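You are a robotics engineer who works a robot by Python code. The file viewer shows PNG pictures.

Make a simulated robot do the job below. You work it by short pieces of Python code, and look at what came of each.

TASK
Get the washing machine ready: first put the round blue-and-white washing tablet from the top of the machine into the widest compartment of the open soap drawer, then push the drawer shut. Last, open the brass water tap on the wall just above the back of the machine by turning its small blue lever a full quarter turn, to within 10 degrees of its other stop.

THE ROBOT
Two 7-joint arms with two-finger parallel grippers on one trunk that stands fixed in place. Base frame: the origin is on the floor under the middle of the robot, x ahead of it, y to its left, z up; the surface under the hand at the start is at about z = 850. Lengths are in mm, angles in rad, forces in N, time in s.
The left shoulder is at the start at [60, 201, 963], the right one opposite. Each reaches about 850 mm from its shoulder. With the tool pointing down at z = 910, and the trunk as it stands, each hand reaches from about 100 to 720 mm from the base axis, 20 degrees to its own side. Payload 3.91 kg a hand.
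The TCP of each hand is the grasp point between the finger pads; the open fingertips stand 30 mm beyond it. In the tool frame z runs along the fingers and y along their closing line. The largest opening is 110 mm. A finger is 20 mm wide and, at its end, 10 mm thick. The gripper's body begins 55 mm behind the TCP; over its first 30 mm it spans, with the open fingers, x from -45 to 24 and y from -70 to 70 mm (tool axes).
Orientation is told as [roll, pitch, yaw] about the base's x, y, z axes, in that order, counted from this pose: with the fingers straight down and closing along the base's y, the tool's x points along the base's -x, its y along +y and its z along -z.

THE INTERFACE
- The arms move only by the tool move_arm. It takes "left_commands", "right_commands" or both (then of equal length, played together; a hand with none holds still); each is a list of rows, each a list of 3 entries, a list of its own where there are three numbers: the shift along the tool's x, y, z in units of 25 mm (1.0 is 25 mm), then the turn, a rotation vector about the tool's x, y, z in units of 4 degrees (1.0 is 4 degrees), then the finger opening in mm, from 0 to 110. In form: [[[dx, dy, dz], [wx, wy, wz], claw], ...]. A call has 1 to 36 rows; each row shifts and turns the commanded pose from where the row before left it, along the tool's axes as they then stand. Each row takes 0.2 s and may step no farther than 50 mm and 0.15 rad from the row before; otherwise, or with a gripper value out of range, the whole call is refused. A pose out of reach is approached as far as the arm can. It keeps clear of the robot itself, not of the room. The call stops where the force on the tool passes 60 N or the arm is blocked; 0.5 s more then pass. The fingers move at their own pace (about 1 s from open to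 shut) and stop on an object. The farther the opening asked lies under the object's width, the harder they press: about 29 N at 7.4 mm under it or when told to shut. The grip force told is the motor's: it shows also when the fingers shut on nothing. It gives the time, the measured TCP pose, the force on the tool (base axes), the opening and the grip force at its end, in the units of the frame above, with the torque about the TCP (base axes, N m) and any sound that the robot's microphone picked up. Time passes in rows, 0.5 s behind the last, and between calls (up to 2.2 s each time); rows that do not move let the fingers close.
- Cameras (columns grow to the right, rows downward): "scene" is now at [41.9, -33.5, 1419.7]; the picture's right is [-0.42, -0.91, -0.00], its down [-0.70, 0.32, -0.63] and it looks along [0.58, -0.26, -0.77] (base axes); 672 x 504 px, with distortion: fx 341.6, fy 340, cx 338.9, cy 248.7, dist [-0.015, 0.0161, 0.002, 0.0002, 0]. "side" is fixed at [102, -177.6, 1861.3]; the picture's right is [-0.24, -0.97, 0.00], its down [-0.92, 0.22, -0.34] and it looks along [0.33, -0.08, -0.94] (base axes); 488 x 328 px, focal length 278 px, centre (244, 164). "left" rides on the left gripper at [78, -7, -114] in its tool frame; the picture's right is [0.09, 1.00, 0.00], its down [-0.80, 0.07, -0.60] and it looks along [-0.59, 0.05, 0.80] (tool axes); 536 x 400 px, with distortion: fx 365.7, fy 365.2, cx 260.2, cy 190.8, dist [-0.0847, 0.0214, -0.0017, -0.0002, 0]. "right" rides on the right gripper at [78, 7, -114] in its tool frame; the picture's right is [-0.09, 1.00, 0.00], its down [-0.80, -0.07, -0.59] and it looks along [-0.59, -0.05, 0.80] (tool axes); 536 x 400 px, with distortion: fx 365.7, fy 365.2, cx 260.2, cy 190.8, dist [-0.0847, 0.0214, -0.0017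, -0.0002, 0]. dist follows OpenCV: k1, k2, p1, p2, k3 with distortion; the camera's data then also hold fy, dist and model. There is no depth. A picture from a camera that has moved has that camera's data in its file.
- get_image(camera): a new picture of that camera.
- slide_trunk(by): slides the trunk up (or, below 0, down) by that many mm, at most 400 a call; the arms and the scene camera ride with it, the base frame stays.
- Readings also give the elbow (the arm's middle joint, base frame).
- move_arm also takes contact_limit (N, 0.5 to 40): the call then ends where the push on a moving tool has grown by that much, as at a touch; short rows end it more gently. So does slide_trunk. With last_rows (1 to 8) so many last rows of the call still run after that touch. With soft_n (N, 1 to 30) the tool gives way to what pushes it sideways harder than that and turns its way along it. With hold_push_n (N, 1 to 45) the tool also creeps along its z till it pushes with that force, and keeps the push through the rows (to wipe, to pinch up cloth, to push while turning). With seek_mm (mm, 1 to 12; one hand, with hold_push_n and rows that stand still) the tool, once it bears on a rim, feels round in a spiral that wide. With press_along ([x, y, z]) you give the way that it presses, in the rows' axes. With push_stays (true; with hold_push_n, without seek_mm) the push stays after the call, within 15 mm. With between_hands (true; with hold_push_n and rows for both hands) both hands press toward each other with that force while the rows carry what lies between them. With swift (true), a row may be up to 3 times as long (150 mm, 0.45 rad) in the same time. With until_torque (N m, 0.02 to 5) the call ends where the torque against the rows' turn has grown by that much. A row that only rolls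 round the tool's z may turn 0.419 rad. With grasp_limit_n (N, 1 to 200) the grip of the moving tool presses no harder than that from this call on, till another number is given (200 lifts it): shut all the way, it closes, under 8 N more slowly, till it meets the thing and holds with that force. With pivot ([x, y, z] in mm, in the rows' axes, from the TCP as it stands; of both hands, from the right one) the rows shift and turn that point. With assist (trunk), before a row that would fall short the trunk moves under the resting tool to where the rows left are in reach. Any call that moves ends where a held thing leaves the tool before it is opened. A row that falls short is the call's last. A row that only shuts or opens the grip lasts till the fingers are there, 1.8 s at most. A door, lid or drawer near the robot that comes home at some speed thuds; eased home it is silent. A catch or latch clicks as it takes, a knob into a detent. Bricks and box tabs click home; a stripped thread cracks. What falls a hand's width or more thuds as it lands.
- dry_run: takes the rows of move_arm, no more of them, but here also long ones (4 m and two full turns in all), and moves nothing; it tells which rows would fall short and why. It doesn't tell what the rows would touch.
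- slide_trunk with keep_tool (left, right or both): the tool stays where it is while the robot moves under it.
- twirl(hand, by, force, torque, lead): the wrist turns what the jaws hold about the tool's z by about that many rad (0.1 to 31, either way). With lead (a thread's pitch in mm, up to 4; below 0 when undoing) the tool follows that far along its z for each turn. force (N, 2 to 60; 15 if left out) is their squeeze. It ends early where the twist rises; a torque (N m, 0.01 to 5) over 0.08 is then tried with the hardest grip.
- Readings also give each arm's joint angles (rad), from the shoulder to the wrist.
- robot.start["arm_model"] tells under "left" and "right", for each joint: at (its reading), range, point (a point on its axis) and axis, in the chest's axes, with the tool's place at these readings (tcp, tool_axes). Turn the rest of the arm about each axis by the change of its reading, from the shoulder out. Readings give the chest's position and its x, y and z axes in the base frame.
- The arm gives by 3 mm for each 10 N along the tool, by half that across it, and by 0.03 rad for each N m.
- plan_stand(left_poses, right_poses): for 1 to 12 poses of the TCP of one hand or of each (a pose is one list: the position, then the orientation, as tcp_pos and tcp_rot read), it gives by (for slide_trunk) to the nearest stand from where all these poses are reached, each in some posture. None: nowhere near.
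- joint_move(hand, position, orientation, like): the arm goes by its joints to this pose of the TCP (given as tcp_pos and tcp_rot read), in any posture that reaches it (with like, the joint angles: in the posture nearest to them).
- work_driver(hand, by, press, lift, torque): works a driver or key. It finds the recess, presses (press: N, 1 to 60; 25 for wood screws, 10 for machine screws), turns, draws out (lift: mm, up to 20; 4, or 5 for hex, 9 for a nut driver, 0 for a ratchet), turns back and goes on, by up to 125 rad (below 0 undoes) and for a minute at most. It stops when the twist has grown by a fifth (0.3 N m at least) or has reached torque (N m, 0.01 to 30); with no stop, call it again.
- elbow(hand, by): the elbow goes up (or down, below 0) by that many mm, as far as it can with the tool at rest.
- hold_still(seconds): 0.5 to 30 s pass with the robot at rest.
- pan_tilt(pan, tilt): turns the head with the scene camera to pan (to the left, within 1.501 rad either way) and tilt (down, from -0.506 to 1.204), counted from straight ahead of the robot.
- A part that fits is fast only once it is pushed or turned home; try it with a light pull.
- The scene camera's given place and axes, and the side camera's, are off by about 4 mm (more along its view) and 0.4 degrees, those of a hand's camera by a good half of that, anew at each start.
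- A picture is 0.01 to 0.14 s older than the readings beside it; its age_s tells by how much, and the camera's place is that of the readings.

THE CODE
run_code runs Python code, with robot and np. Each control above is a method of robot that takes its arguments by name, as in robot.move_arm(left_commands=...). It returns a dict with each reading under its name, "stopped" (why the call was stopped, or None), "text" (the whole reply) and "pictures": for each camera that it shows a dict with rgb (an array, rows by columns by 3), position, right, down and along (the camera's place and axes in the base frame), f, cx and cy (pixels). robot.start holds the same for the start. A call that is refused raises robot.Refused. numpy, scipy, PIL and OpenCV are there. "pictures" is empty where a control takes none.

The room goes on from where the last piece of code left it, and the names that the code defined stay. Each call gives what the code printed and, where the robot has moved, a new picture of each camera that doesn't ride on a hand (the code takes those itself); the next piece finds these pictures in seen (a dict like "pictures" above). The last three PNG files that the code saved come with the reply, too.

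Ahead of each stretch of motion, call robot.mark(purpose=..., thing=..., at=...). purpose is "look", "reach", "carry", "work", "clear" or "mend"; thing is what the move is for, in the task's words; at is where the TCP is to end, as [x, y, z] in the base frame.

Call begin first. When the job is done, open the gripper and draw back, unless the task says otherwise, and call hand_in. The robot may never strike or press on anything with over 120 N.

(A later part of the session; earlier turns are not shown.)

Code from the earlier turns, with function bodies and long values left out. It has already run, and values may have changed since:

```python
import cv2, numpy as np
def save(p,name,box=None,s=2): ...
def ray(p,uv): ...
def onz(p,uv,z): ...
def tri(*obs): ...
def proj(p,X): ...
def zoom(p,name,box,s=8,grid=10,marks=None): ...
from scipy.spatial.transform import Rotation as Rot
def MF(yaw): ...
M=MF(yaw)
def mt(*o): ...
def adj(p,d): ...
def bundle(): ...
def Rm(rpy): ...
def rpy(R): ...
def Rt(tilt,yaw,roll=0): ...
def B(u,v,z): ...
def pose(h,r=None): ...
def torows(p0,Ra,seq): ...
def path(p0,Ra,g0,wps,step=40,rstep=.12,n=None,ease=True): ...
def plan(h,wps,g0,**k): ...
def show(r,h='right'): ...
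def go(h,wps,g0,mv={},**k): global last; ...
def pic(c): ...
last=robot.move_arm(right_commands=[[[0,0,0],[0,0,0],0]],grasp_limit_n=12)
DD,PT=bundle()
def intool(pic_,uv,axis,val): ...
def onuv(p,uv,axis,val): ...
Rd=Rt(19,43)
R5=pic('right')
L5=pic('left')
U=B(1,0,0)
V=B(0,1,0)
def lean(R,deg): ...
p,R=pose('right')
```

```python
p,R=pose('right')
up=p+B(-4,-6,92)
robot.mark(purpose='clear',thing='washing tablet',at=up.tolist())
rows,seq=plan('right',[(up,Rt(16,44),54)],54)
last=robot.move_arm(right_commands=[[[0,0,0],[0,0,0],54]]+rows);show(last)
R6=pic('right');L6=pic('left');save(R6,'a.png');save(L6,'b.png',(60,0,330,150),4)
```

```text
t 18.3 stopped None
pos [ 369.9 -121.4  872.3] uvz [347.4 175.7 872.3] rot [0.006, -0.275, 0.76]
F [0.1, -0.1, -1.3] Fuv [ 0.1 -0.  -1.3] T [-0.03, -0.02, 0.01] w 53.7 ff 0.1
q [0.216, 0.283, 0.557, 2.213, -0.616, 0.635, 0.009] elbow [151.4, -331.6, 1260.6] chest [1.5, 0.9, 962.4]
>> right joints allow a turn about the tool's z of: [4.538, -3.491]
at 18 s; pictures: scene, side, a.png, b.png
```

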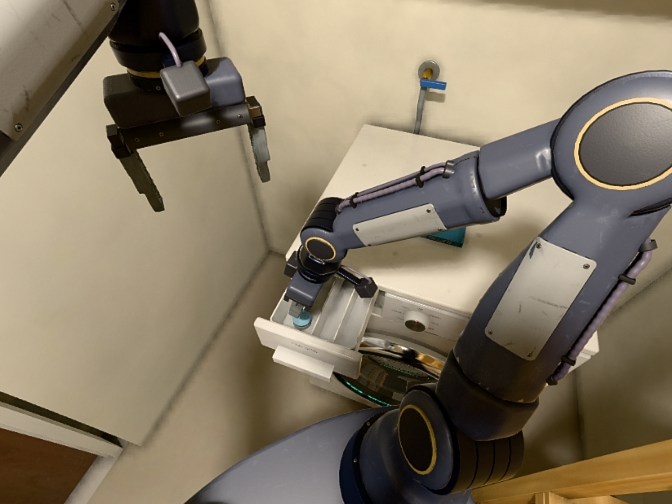

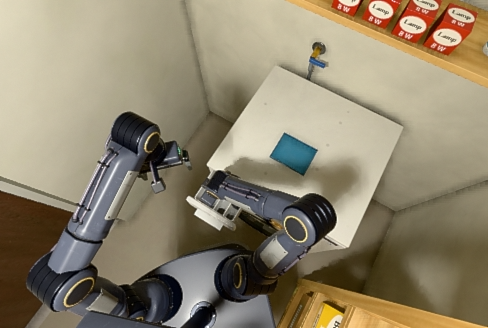

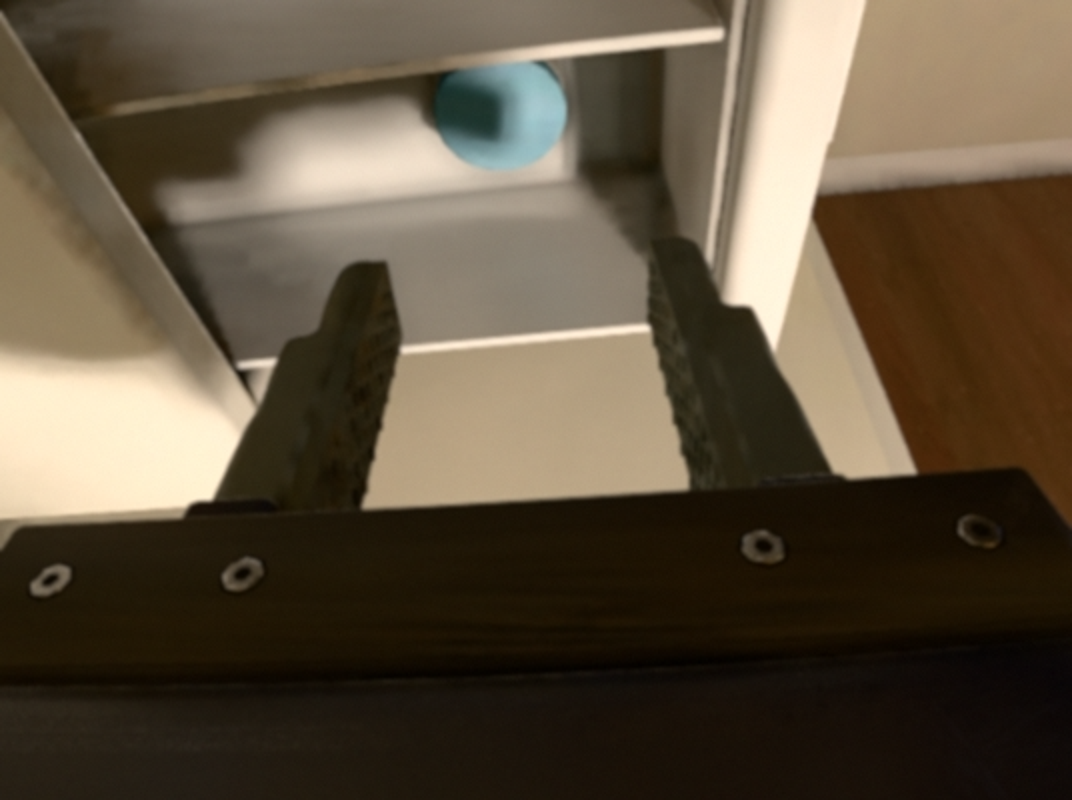

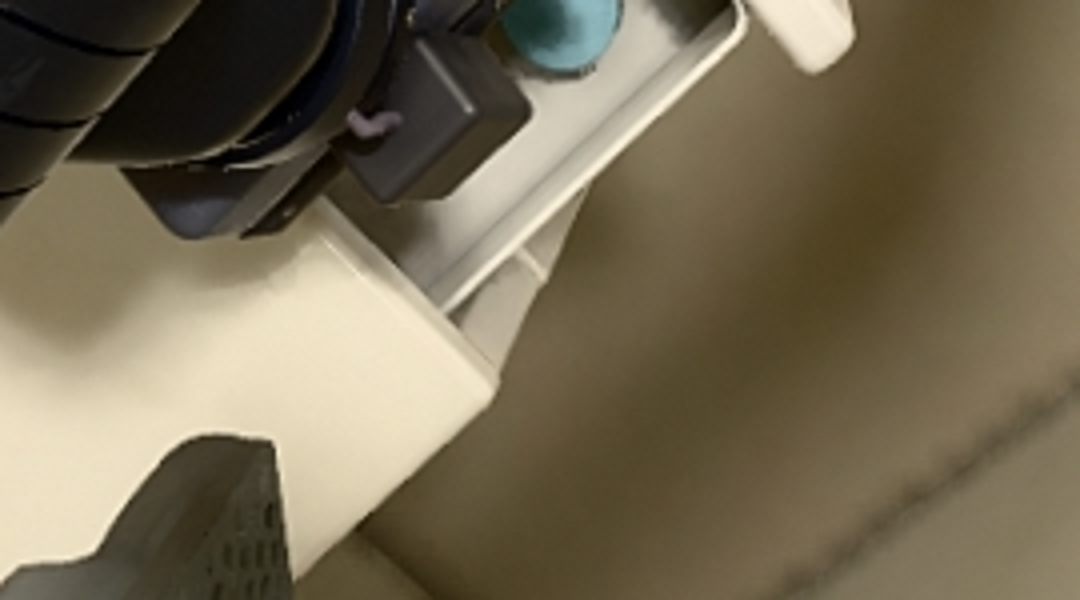

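```python
Rp=lean(Rt(6,45),8)
st=B(253,148,827)
robot.mark(purpose='reach',thing='soap drawer',at=st.tolist())
go('right',[(B(295,160,878),lean(Rt(10,45),4),0),(B(254,149,868),Rp,0),(st,Rp,0)],0,step=28)
R7=pic('right');save(R7,'a.png')
zoom(pic('side'),'c.png',(175,140,295,250),8)
```

```text
t 20.6 stopped stopped in row 8 (right hand): the force on the tool passed its limit at 69 N (the readings are from after the stop); the commanded pose is now the measured one
pos [286.3 -73.9 852.3] uvz [254.7 150.2 852.3] rot [-0.195, -0.101, 0.812]
F [0.2, 1.3, 1.0] Fuv [-0.8  1.1  1. ] T [-0.04, 0.04, -0.03] w 23.6 ff 0.6
q [-0.26, 0.382, 0.529, 2.363, -0.92, 0.834, 0.702] elbow [182.5, -273.4, 1267.9] chest [1.5, -0.3, 962.6]
>> right joints allow a turn about the tool's z of: [2.443, -4.014]
>> stops so far: 1, the hardest at 69 N
>> stopped in row 8 (right hand): the force on the tool passed its limit at 69 N (the readings are from after the stop); the commanded pose is now the measured one
rows 8 err [ 2.8  0.3 25.3]
at 21 s; hardest force stop 69 N; pictures: scene, side, a.png, c.png
```

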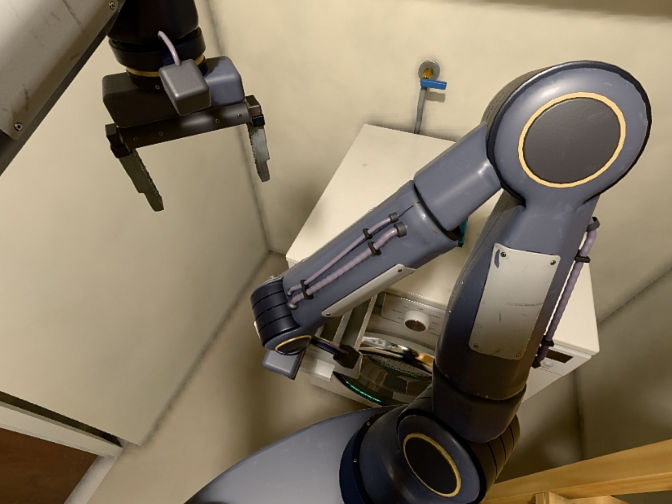

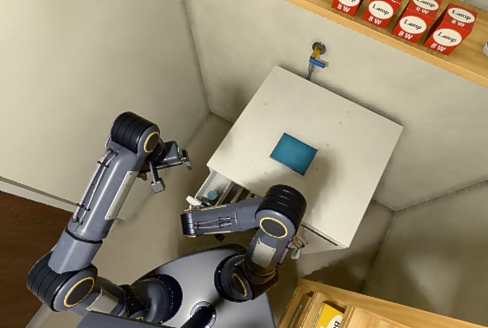

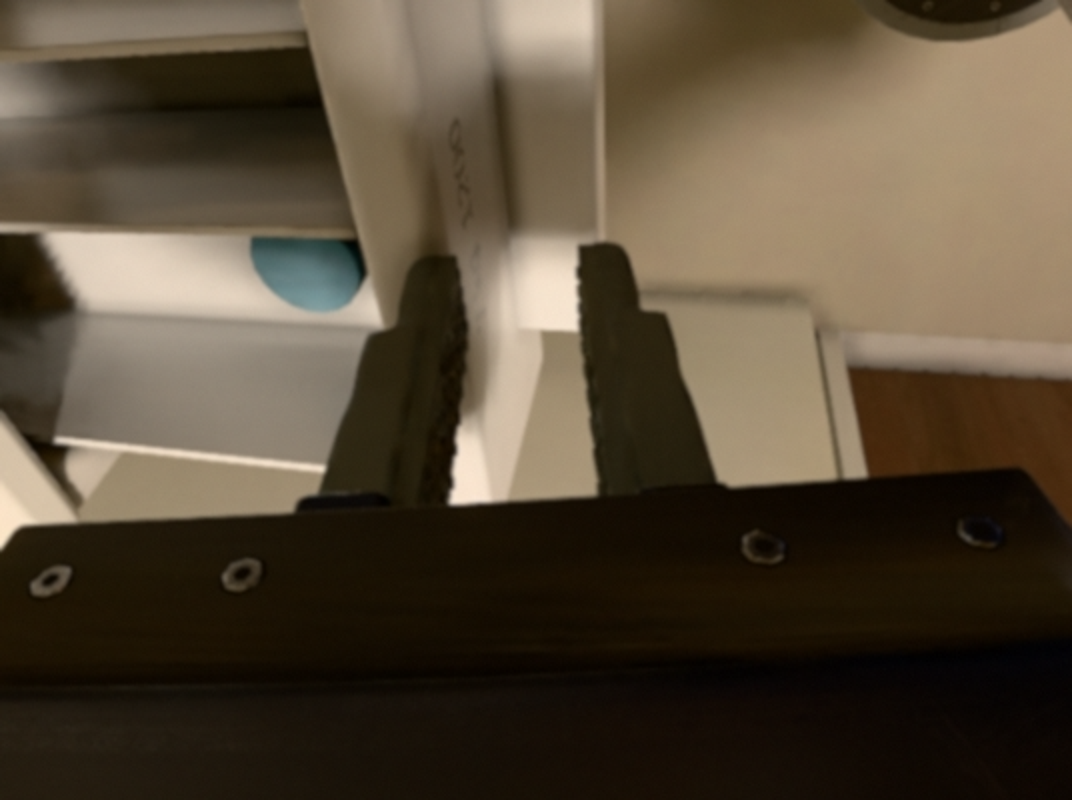

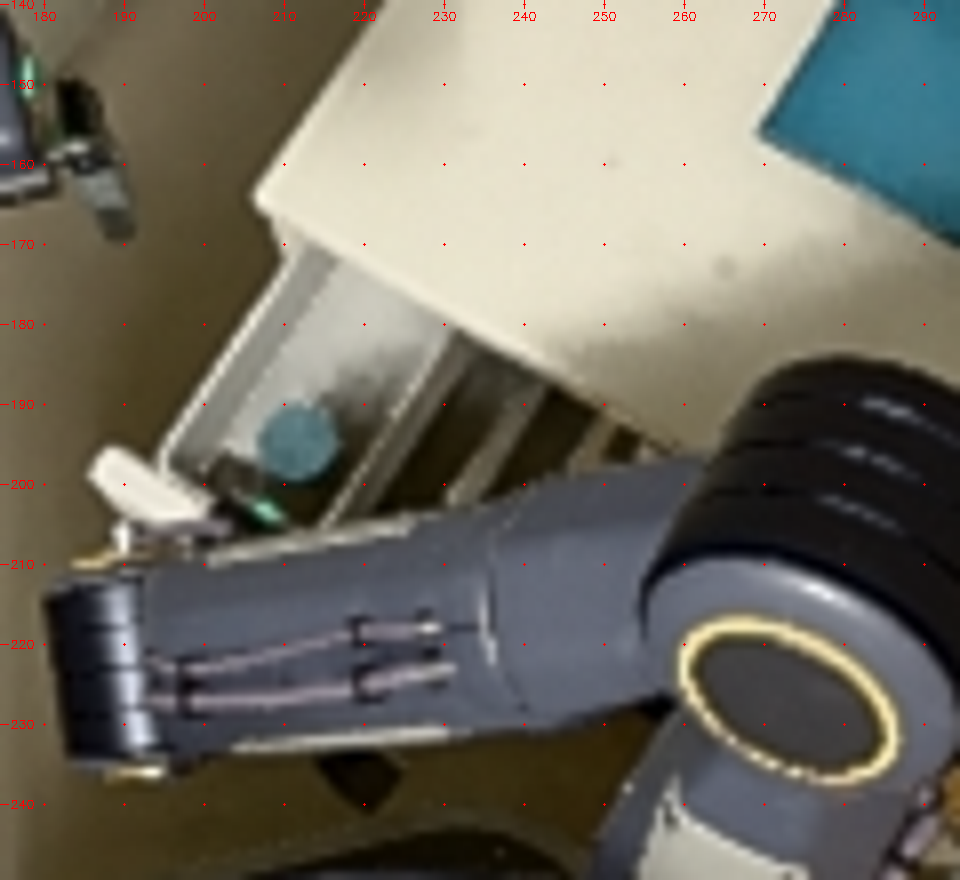

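```python
R7a=adj(R7,DD['right'])
print('panel top edges',[onuv(R7a,q,2,824) for q in [(151,0),(190,160),(203,40),(246,248)]])
print('handle',[onuv(R7a,q,2,772) for q in [(251,40),(260,164),(302,60)]])
p,R=pose('right')
robot.mark(purpose='mend',thing='soap drawer',at=(p+B(-3,0,2)).tolist())
rows=torows(p,R,[(p+B(-3,0,2),R,23.6)])+[[[0,0,0],[0,0,0],0]]
last=robot.move_arm(right_commands=rows,grasp_limit_n=200);show(last)
save(pic('right'),'a.png')
```

```text
panel top edges [array([296.1,  92. , 824. ]), array([297., 165., 824.]), array([279.1, 107.1, 824. ]), array([276.3, 229.7, 824. ])]
handle [array([273.3, 126.3, 772. ]), array([275.5, 207.1, 772. ]), array([247.4, 137.1, 772. ])]
t 21.6 stopped None
pos [283.9 -72.1 854. ] uvz [251.7 149.8 854. ] rot [-0.182, -0.102, 0.808]
F [-0.5, -0.8, -0.1] Fuv [ 0.2 -0.9 -0.1] T [-0.01, -0.01, 0.0] w 0.1 ff 21.6
q [-0.26, 0.38, 0.536, 2.365, -0.906, 0.833, 0.7] elbow [178.0, -279.5, 1267.4] chest [1.1, 0.1, 961.2]
>> right joints allow a turn about the tool's z of: [2.443, -4.014]
>> stops so far: 1, the hardest at 69 N
at 22 s; pictures: scene, side, a.png
```

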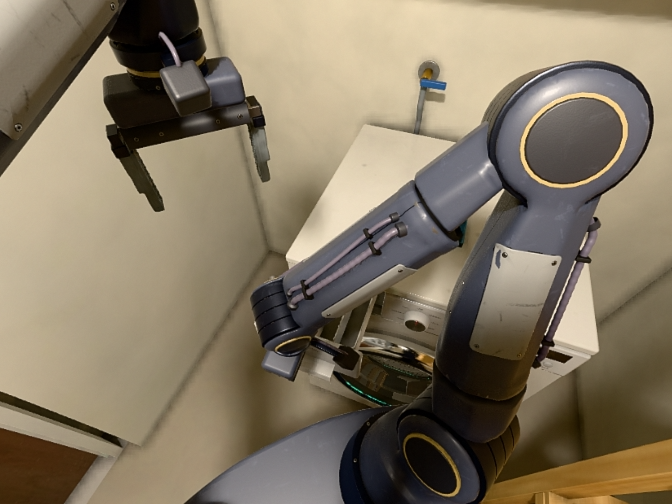

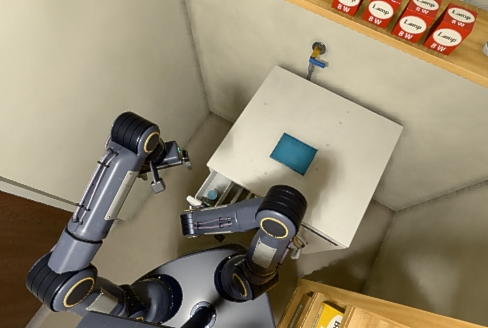

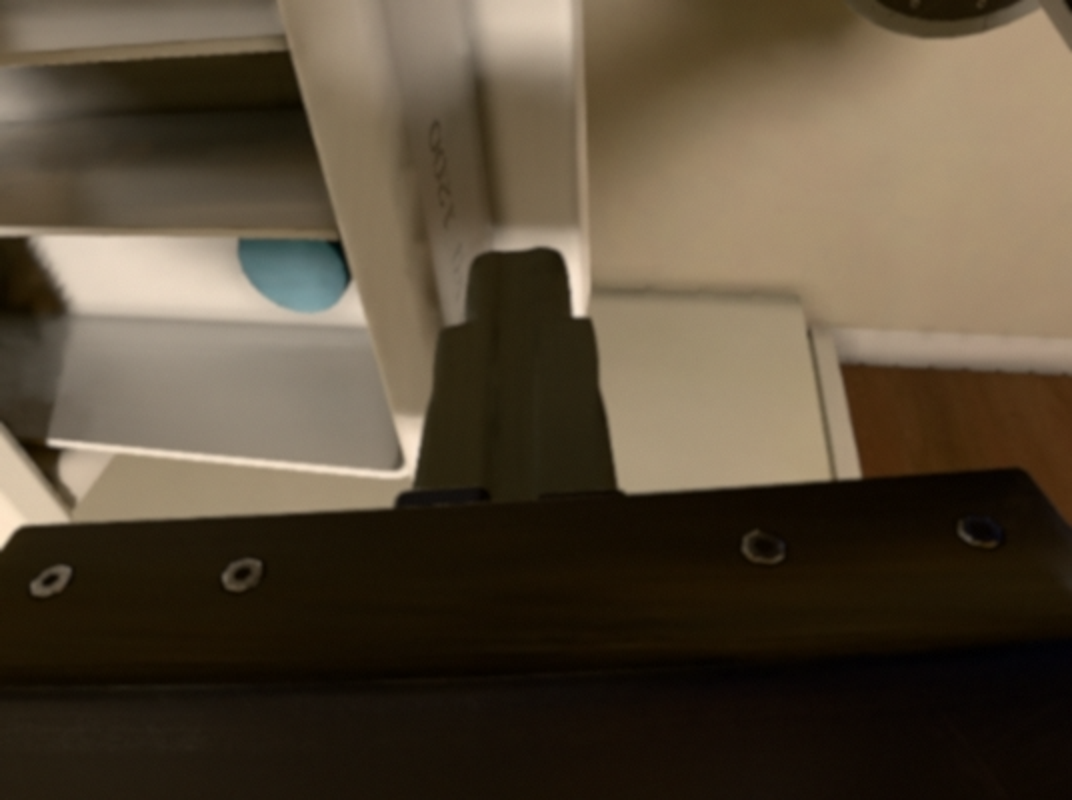

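```python
Rp=lean(Rt(6,45),10)
robot.mark(purpose='reach',thing='soap drawer',at=B(262,148,828).tolist())
go('right',[(B(253,149,833),Rp,0),(B(265,148,828),Rp,0)],0,step=5,ease=False,mv=dict(contact_limit=20))
if not last['stopped']:
    robot.mark(purpose='work',thing='soap drawer',at=B(400,148,828).tolist())
    go('right',[(B(378,148,828),Rp,0)],0,step=15)
save(pic('right'),'a.png')
zoom(pic('scene'),'b.png',(245,215,405,365),6)
```

```text
t 23.7 stopped None
pos [292.1 -82.3 827. ] uvz [264.7 148.4 827. ] rot [-0.172, -0.105, 0.807]
F [-1.8, -0.1, 1.8] Fuv [-1.2 -1.3  1.8] T [-0.01, 0.05, -0.02] w 0.1 ff 23.0
q [-0.236, 0.442, 0.459, 2.391, -1.033, 0.745, 0.749] elbow [200.4, -274.3, 1264.4] chest [0.9, 0.1, 961.2]
>> right joints allow a turn about the tool's z of: [3.84, -4.014]
>> stops so far: 1, the hardest at 69 N
rows 8 err [ 0.1  0.4 -1. ]
t 26.0 stopped None
pos [ 371.4 -163.8  829.9] uvz [378.4 146.8 829.9] rot [-0.173, -0.108, 0.8]
F [-1.5, 1.2, -1.1] Fuv [-1.9 -0.2 -1.1] T [0.04, 0.0, 0.04] w 0.1 ff 22.8
q [0.072, 0.382, 0.365, 2.248, -0.993, 0.691, 0.274] elbow [184.7, -315.3, 1256.7] chest [1.2, -0.0, 961.1]
>> right joints allow a turn about the tool's z of: [4.712, -3.491]
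>> stops so far: 1, the hardest at 69 N
rows 10 err [-0.5 -1.2  1.9]
at 26 s; pictures: scene, side, a.png, b.png
```

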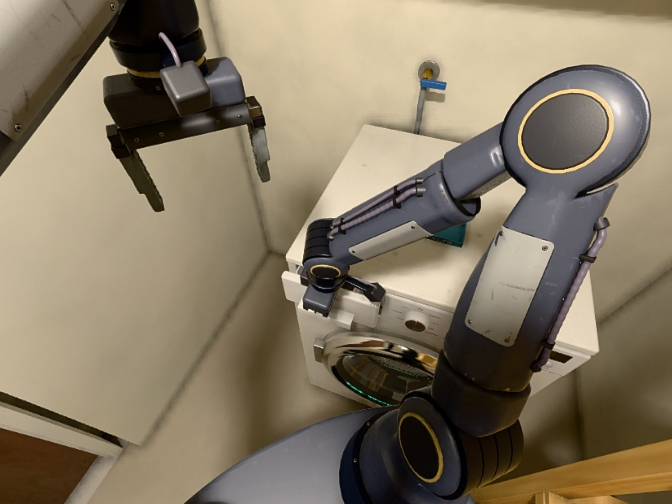

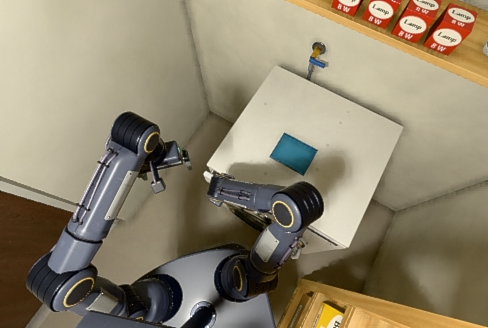

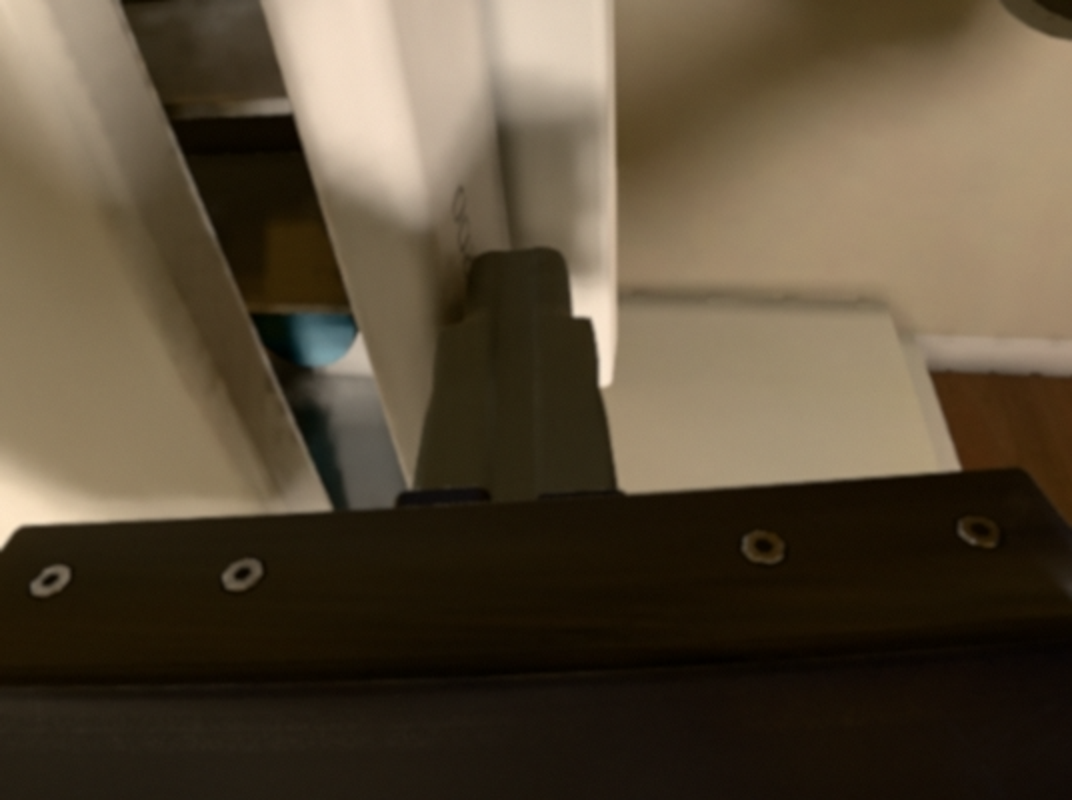

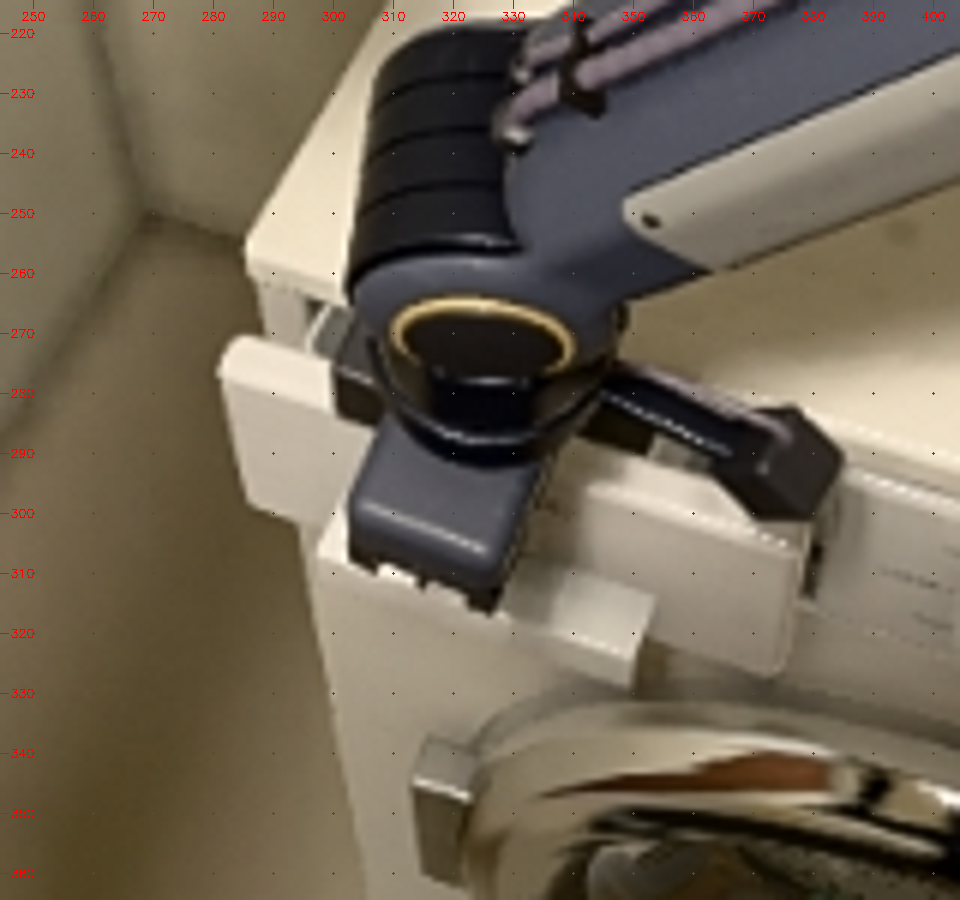

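```python
go('right',[(B(416,148,829),Rp,0)],0,step=3.2,ease=False,mv=dict(contact_limit=12))
R8=pic('right');L8=pic('left');save(R8,'a.png')
zoom(pic('scene'),'b.png',(245,215,405,365),6)
save(L8,'c.png',(60,0,330,150),4)
```

```text
t 28.9 stopped None
pos [ 397.  -186.9  828.1] uvz [412.9 148.6 828.1] rot [-0.171, -0.098, 0.798]
F [-6.8, 6.2, 0.5] Fuv [-9.2 -0.4  0.5] T [0.15, 0.22, 0.01] w 0.1 ff 22.1
q [0.143, 0.405, 0.347, 2.168, -0.96, 0.7, 0.134] elbow [193.6, -325.3, 1250.0] chest [0.7, 0.3, 961.1]
>> right joints allow a turn about the tool's z of: [4.712, -3.316]
>> heard: click
>> stops so far: 1, the hardest at 69 N
rows 13 err [-1.8  2.6 -0.9]
at 29 s; pictures: scene, side, a.png, b.png, c.png
```

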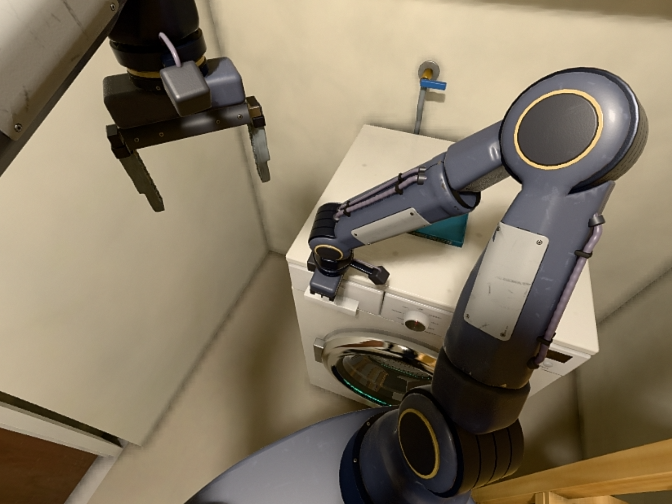

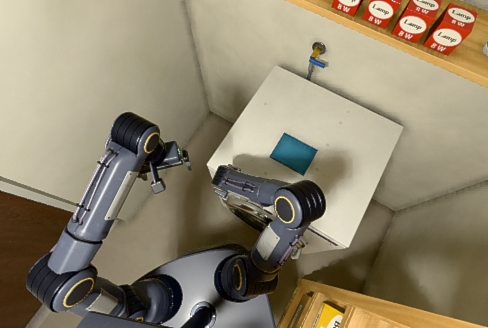

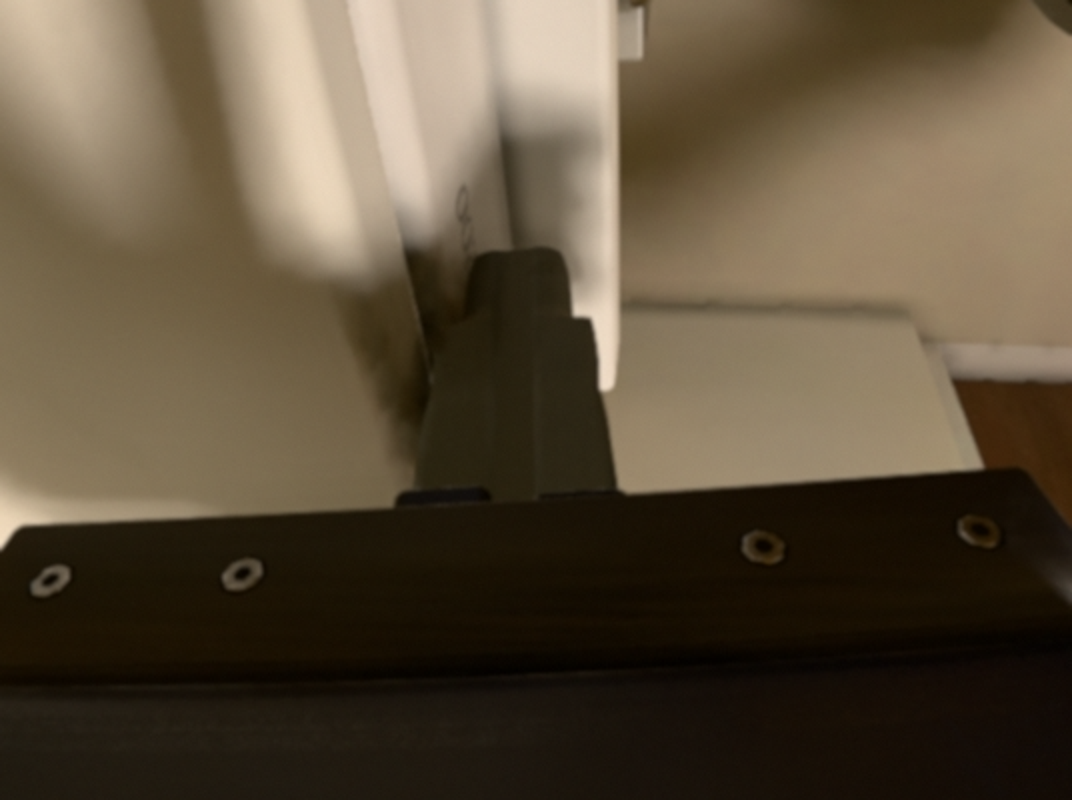

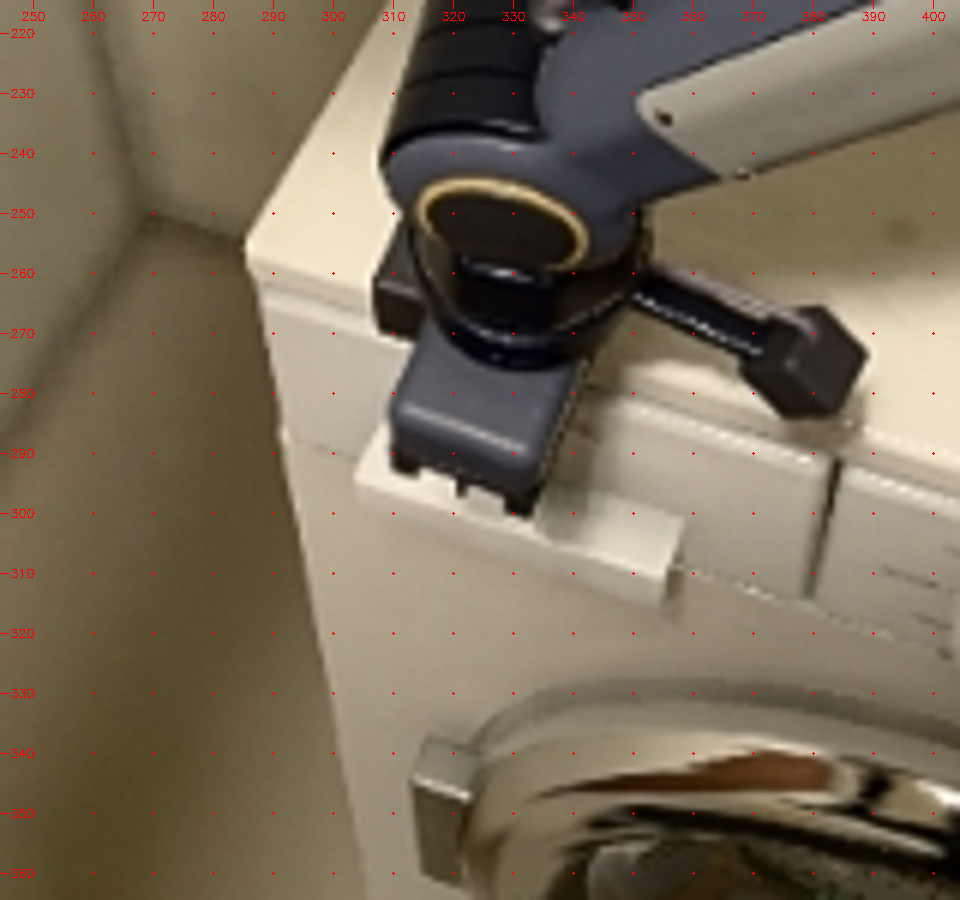

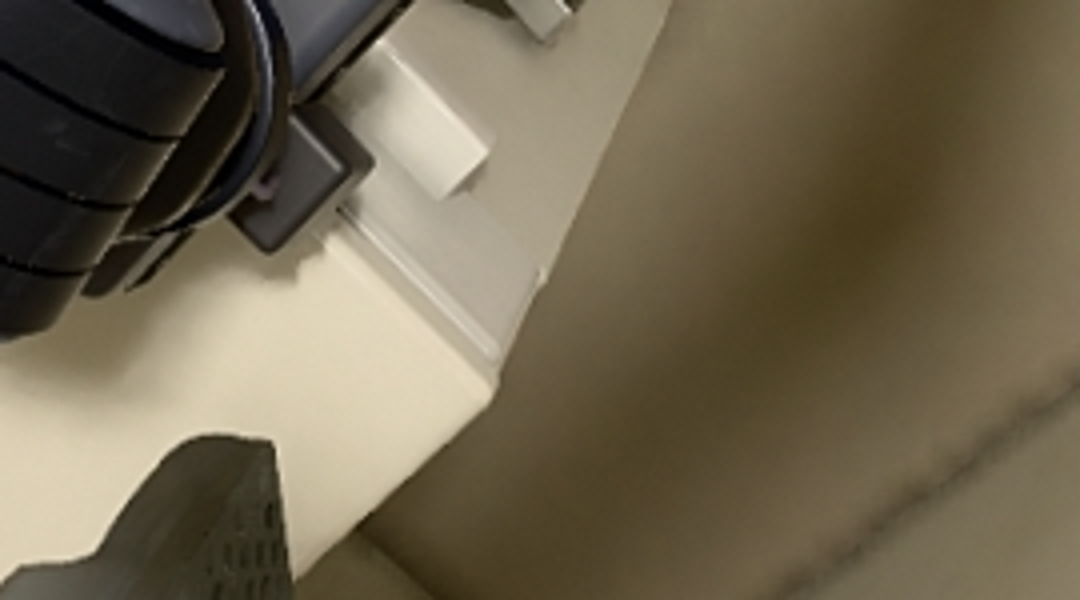

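```python
def avg(c,n=8):
    ps=[pic(c) for i in range(n)];q=dict(ps[0]);q['rgb']=np.mean([x['rgb'] for x in ps],0).astype(np.uint8);return q
S9=avg('scene');D9=avg('side')
S9a=adj(S9,DD['scene']);D9a=adj(D9,DD['side'])
def box(u0,u1,v0,v1,z0,z1): return np.array([B(u,v,z) for u in(u0,u1) for v in (v0,v1) for z in (z0,z1)])
bx=np.r_[box(924,936,38,106,1018,1034),[B(987,98,1026)]]
zoom(S9,'a.png',(400,50,470,140),11,marks=proj(S9a,bx))
zoom(D9,'b.png',(295,35,340,85),18,marks=proj(D9a,bx))
p,R=pose('right')
AX=B(930,98,1026)
def turn(pg,Rg_,deg):
    Q=Rot.from_rotvec(U*np.radians(deg)).as_matrix();return AX+Q@(pg-AX),Q@Rg_
for roll in (-90,90):
    Rv=Rt(90,-45,roll);pg=B(912,62,1026)
    wps=[(p+B(-22,0,25),R,0),(B(405,145,915),lean(R,8),10),(B(780,62,1026),Rv,50),(pg,Rv,50)]
    seq=path(p,R,0,wps,step=48,rstep=.145,ease=False)
    for sg in (-1,1):
        s2=seq+[(*turn(pg,Rv,sg*d),10) for d in range(12,97,12)]
        print(roll,sg,len(seq),len(s2),robot.dry_run(right_commands=torows(p,R,s2))['text'])
```

```text
-90 -1 15 23 every row is in reach
-90 1 15 23 every row is in reach
90 -1 28 36 every row is in reach
90 1 28 36 every row is in reach
at 29 s; pictures: scene, side, a.png, b.png
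```

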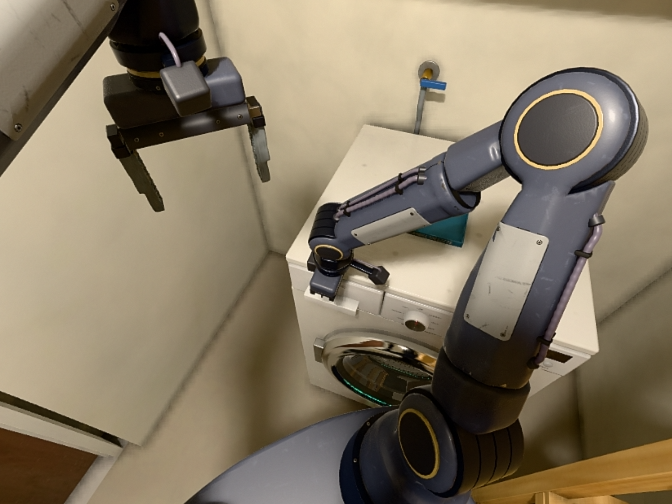

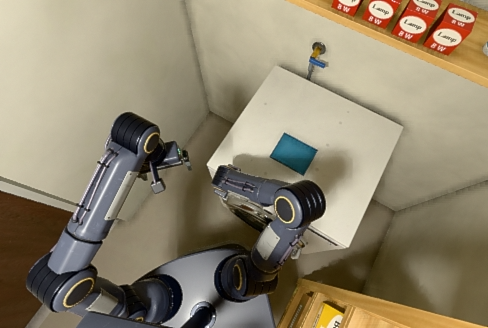

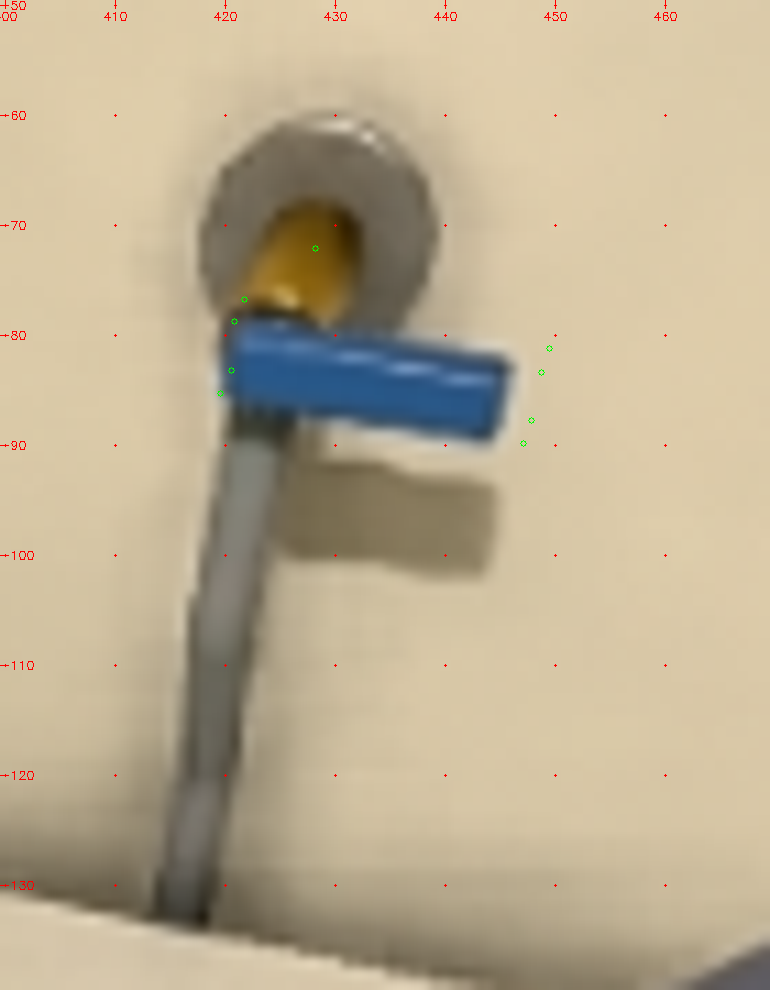

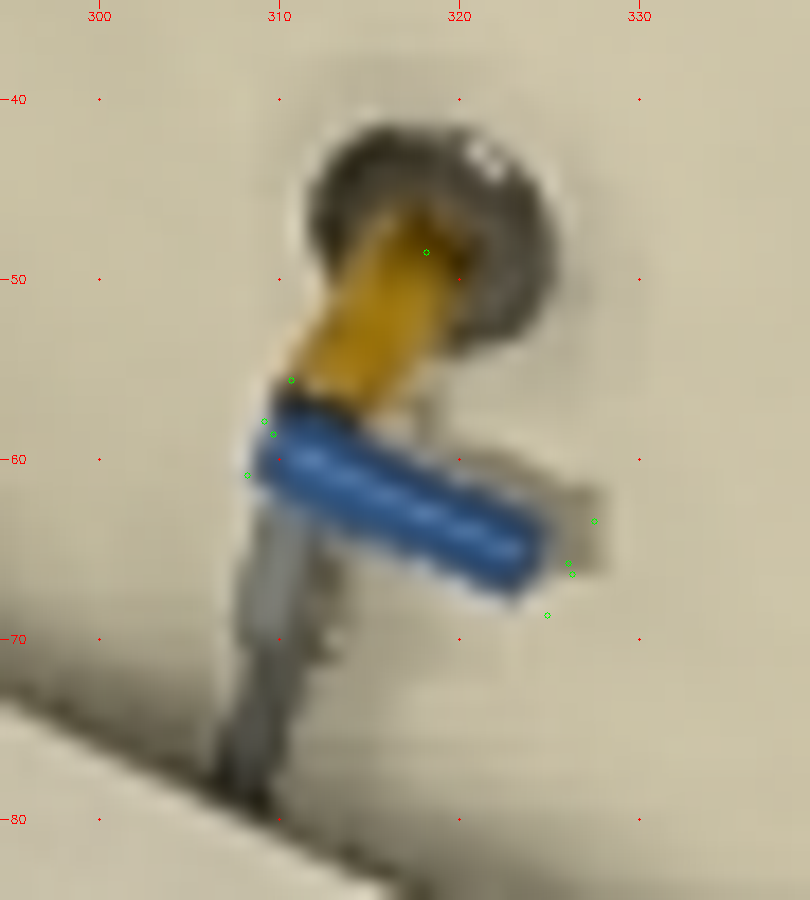

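```python
p,R=pose('right')
Rv=Rt(90,-45,-90)
wps=[(p+B(-20,0,22),R,0),(B(405,145,915),lean(R,8),15),(B(780,66,1022),Rv,46),(B(855,65,1022),Rv,46)]
rows,seq=plan('right',wps,0,step=36,rstep=.10)
print([(M@(s[0]+30*s[1][:,2])).round().tolist() for s in seq])
t=robot.dry_run(right_commands=rows)['text'];print(t)
if 'every row' in t:
    robot.mark(purpose='reach',thing='blue lever of the water tap',at=B(910,65,1022).tolist())
    last=robot.move_arm(right_commands=rows);show(last)
    R10=avg('right',4);save(R10,'a.png')
    S10=avg('scene',4);zoom(S10,'b.png',(265,225,425,345),6)
```

```text
[[405.0, 152.0, 809.0], [399.0, 151.0, 833.0], [407.0, 150.0, 870.0], [418.0, 147.0, 892.0], [433.0, 143.0, 907.0], [452.0, 138.0, 921.0], [474.0, 132.0, 934.0], [499.0, 125.0, 947.0], [527.0, 117.0, 958.0], [558.0, 109.0, 969.0], [589.0, 101.0, 980.0], [622.0, 94.0, 989.0], [656.0, 86.0, 997.0], [690.0, 80.0, 1004.0], [724.0, 74.0, 1011.0], [757.0, 70.0, 1016.0], [789.0, 67.0, 1020.0], [820.0, 66.0, 1022.0], [852.0, 65.0, 1022.0], [875.0, 65.0, 1022.0], [885.0, 65.0, 1022.0]]
every row is in reach
t 33.5 stopped None
pos [ 652.1 -560.  1025.2] uvz [ 857.1   65.1 1025.2] rot [-1.579, 0.0, 0.791]
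F [0.1, 1.1, 0.3] Fuv [-0.7  0.8  0.3] T [0.01, -0.01, -0.01] w 44.3 ff 0.0
q [0.438, 0.639, 0.087, 1.405, -2.653, 0.824, 0.817] elbow [243.3, -372.0, 1191.5] chest [1.9, -0.4, 964.2]
>> right joints allow a turn about the tool's z of: [2.793, -5.236]
>> stops so far: 1, the hardest at 69 N
at 33 s; pictures: scene, side, a.png, b.png
```

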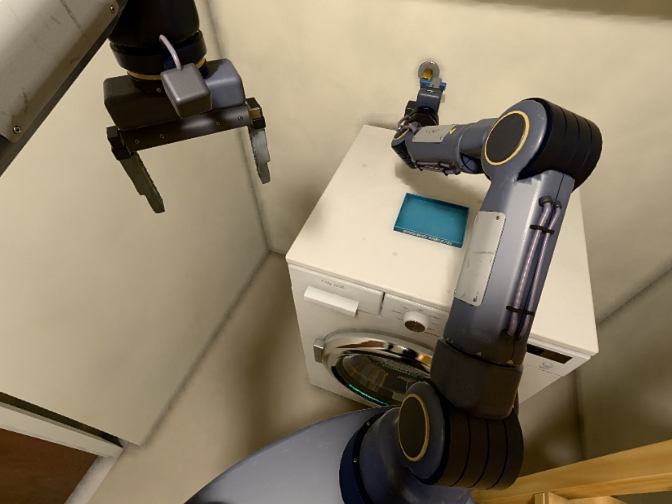

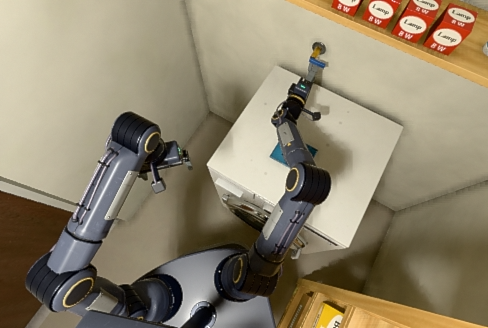

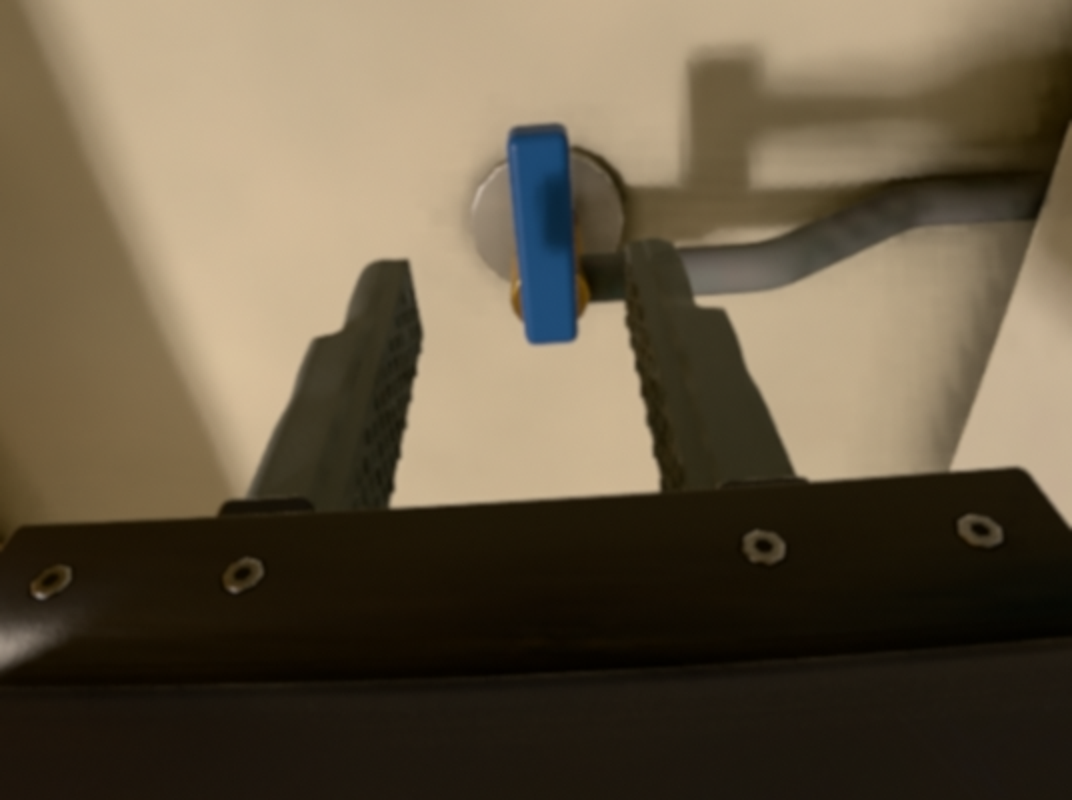

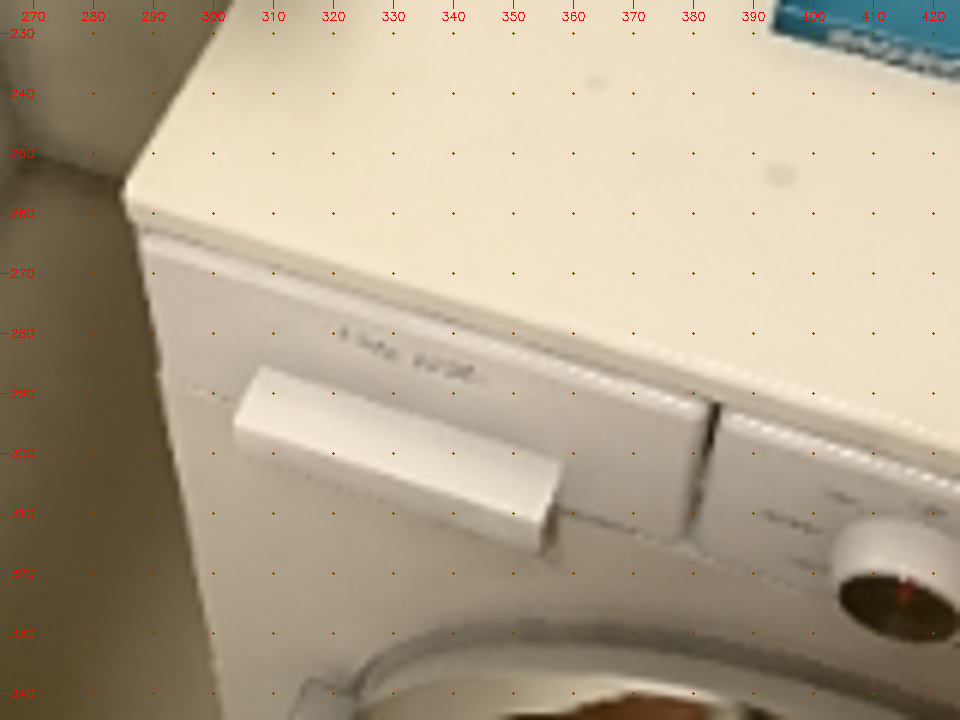

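```python
R10a=adj(R10,DD['right'])
print('tip top front',mt((R10a,(255,69)),(S9a,(445.3,84.2)),(D9a,(324.5,65.5))))
print('tip bot front',mt((R10a,(284,66.5)),(S9a,(444,89.5)),(D9a,(323,67.7))))
print('hub top front',mt((R10a,(263.5,172)),(S9a,(420.5,80.3)),(D9a,(309.5,59))))
print('hub bot front',mt((R10a,(288.5,170.5)),(S9a,(419.7,85.7)),(D9a,(308.5,61))))
print('rose',mt((R10a,(274,108)),(S9a,(428.4,71.3)),(D9a,(318.3,48.2))))
a=np.linspace(0,2*np.pi,17)
def ring(u,v,z,r): return np.array([B(u,v+r*np.cos(t),z+r*np.sin(t)) for t in a])
bx=np.r_[box(925,935,45,108,1014,1029),ring(986,99,1021.5,28),ring(940,99,1021.5,12)]
zoom(R10,'a.png',(210,50,340,190),8,marks=proj(R10a,bx))
p,R=pose('right')
print([intool(R10a,q,0,10) for q in [(204,130),(312,120.5)]])
```

```text
tip top front (array([ 928.6,   45.2, 1027.4]), [np.float64(0.7), np.float64(1.1), np.float64(0.9)])
tip bot front (array([ 930.1,   46. , 1012.9]), [np.float64(1.0), np.float64(1.7), np.float64(1.0)])
hub top front (array([ 925.4,  105.6, 1028.3]), [np.float64(1.2), np.float64(1.4), np.float64(1.5)])
hub bot front (array([ 927.7,  106.6, 1013.7]), [np.float64(1.8), np.float64(1.4), np.float64(0.7)])
rose (array([ 996.9,   98.9, 1020.4]), [np.float64(1.8), np.float64(3.1), np.float64(2.3)])
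[array([ 10. , -23.3,  26.5]), array([10. , 22.7, 27.4])]
at 33 s; pictures: a.png
```

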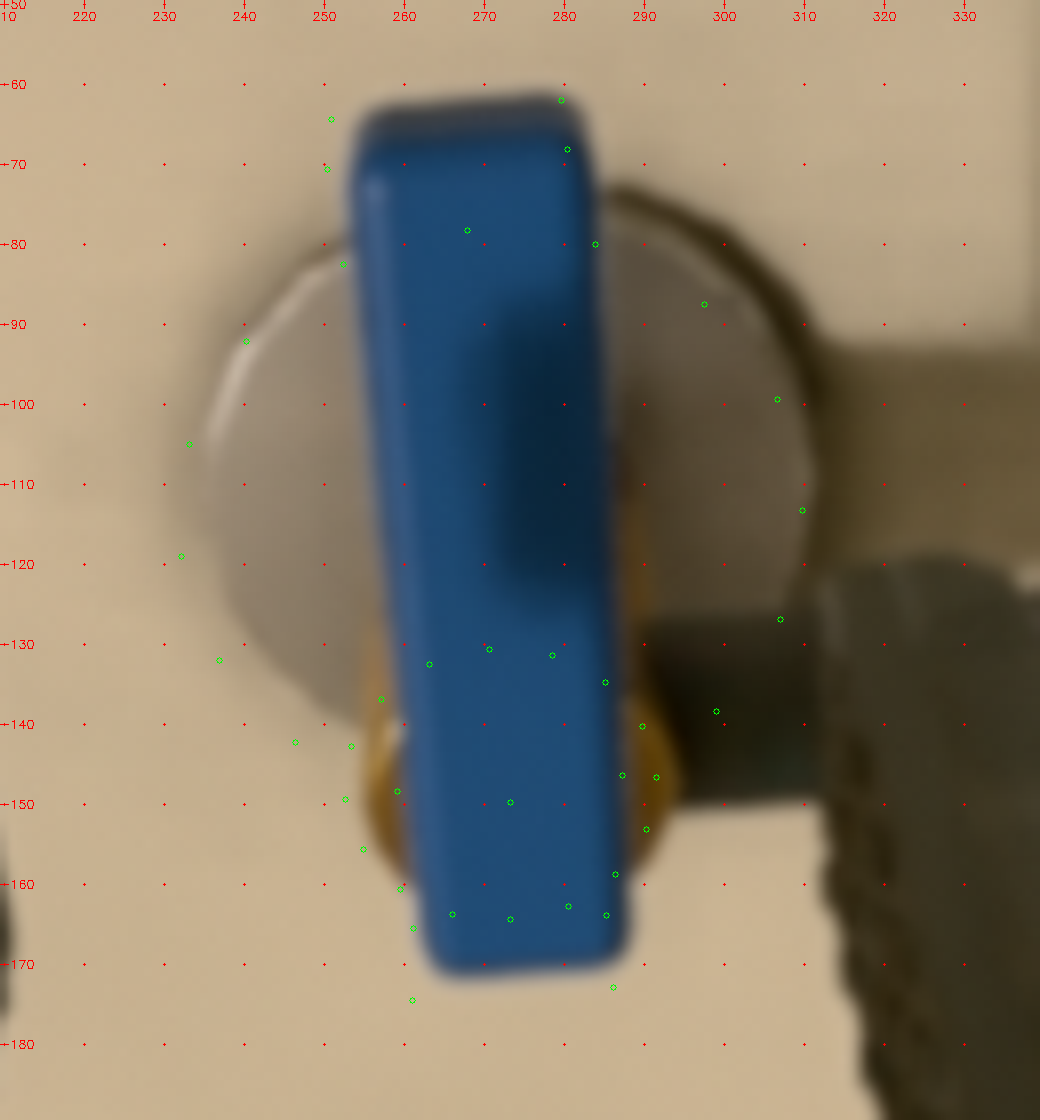

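```python
pg=B(913,63,1020.3)
robot.mark(purpose='reach',thing='blue lever of the water tap',at=pg.tolist())
go('right',[(pg,Rv,36)],44,step=24)
R11=avg('right',4);R11a=adj(R11,DD['right'])
bx=np.r_[box(927,937,45,107,1012.8,1027.8),ring(990,99,1020.3,28),ring(941,99,1020.3,12)]
zoom(R11,'a.png',(170,70,370,260),5,marks=proj(R11a,bx))
```

```text
t 35.7 stopped None
pos [ 690.2 -598.7 1022.5] uvz [ 911.4   64.7 1022.5] rot [-1.574, 0.001, 0.788]
F [0.7, -0.5, 0.2] Fuv [0.8 0.1 0.2] T [0.0, 0.0, 0.0] w 36.3 ff 0.0
q [0.459, 0.768, 0.07, 1.14, -2.628, 0.682, 0.766] elbow [270.9, -383.2, 1157.6] chest [2.0, -0.5, 964.2]
>> right joints allow a turn about the tool's z of: [2.793, -5.236]
>> stops so far: 1, the hardest at 69 N
rows 5 err [0.1 2.3 2.2]
at 36 s; pictures: scene, side, a.png
```

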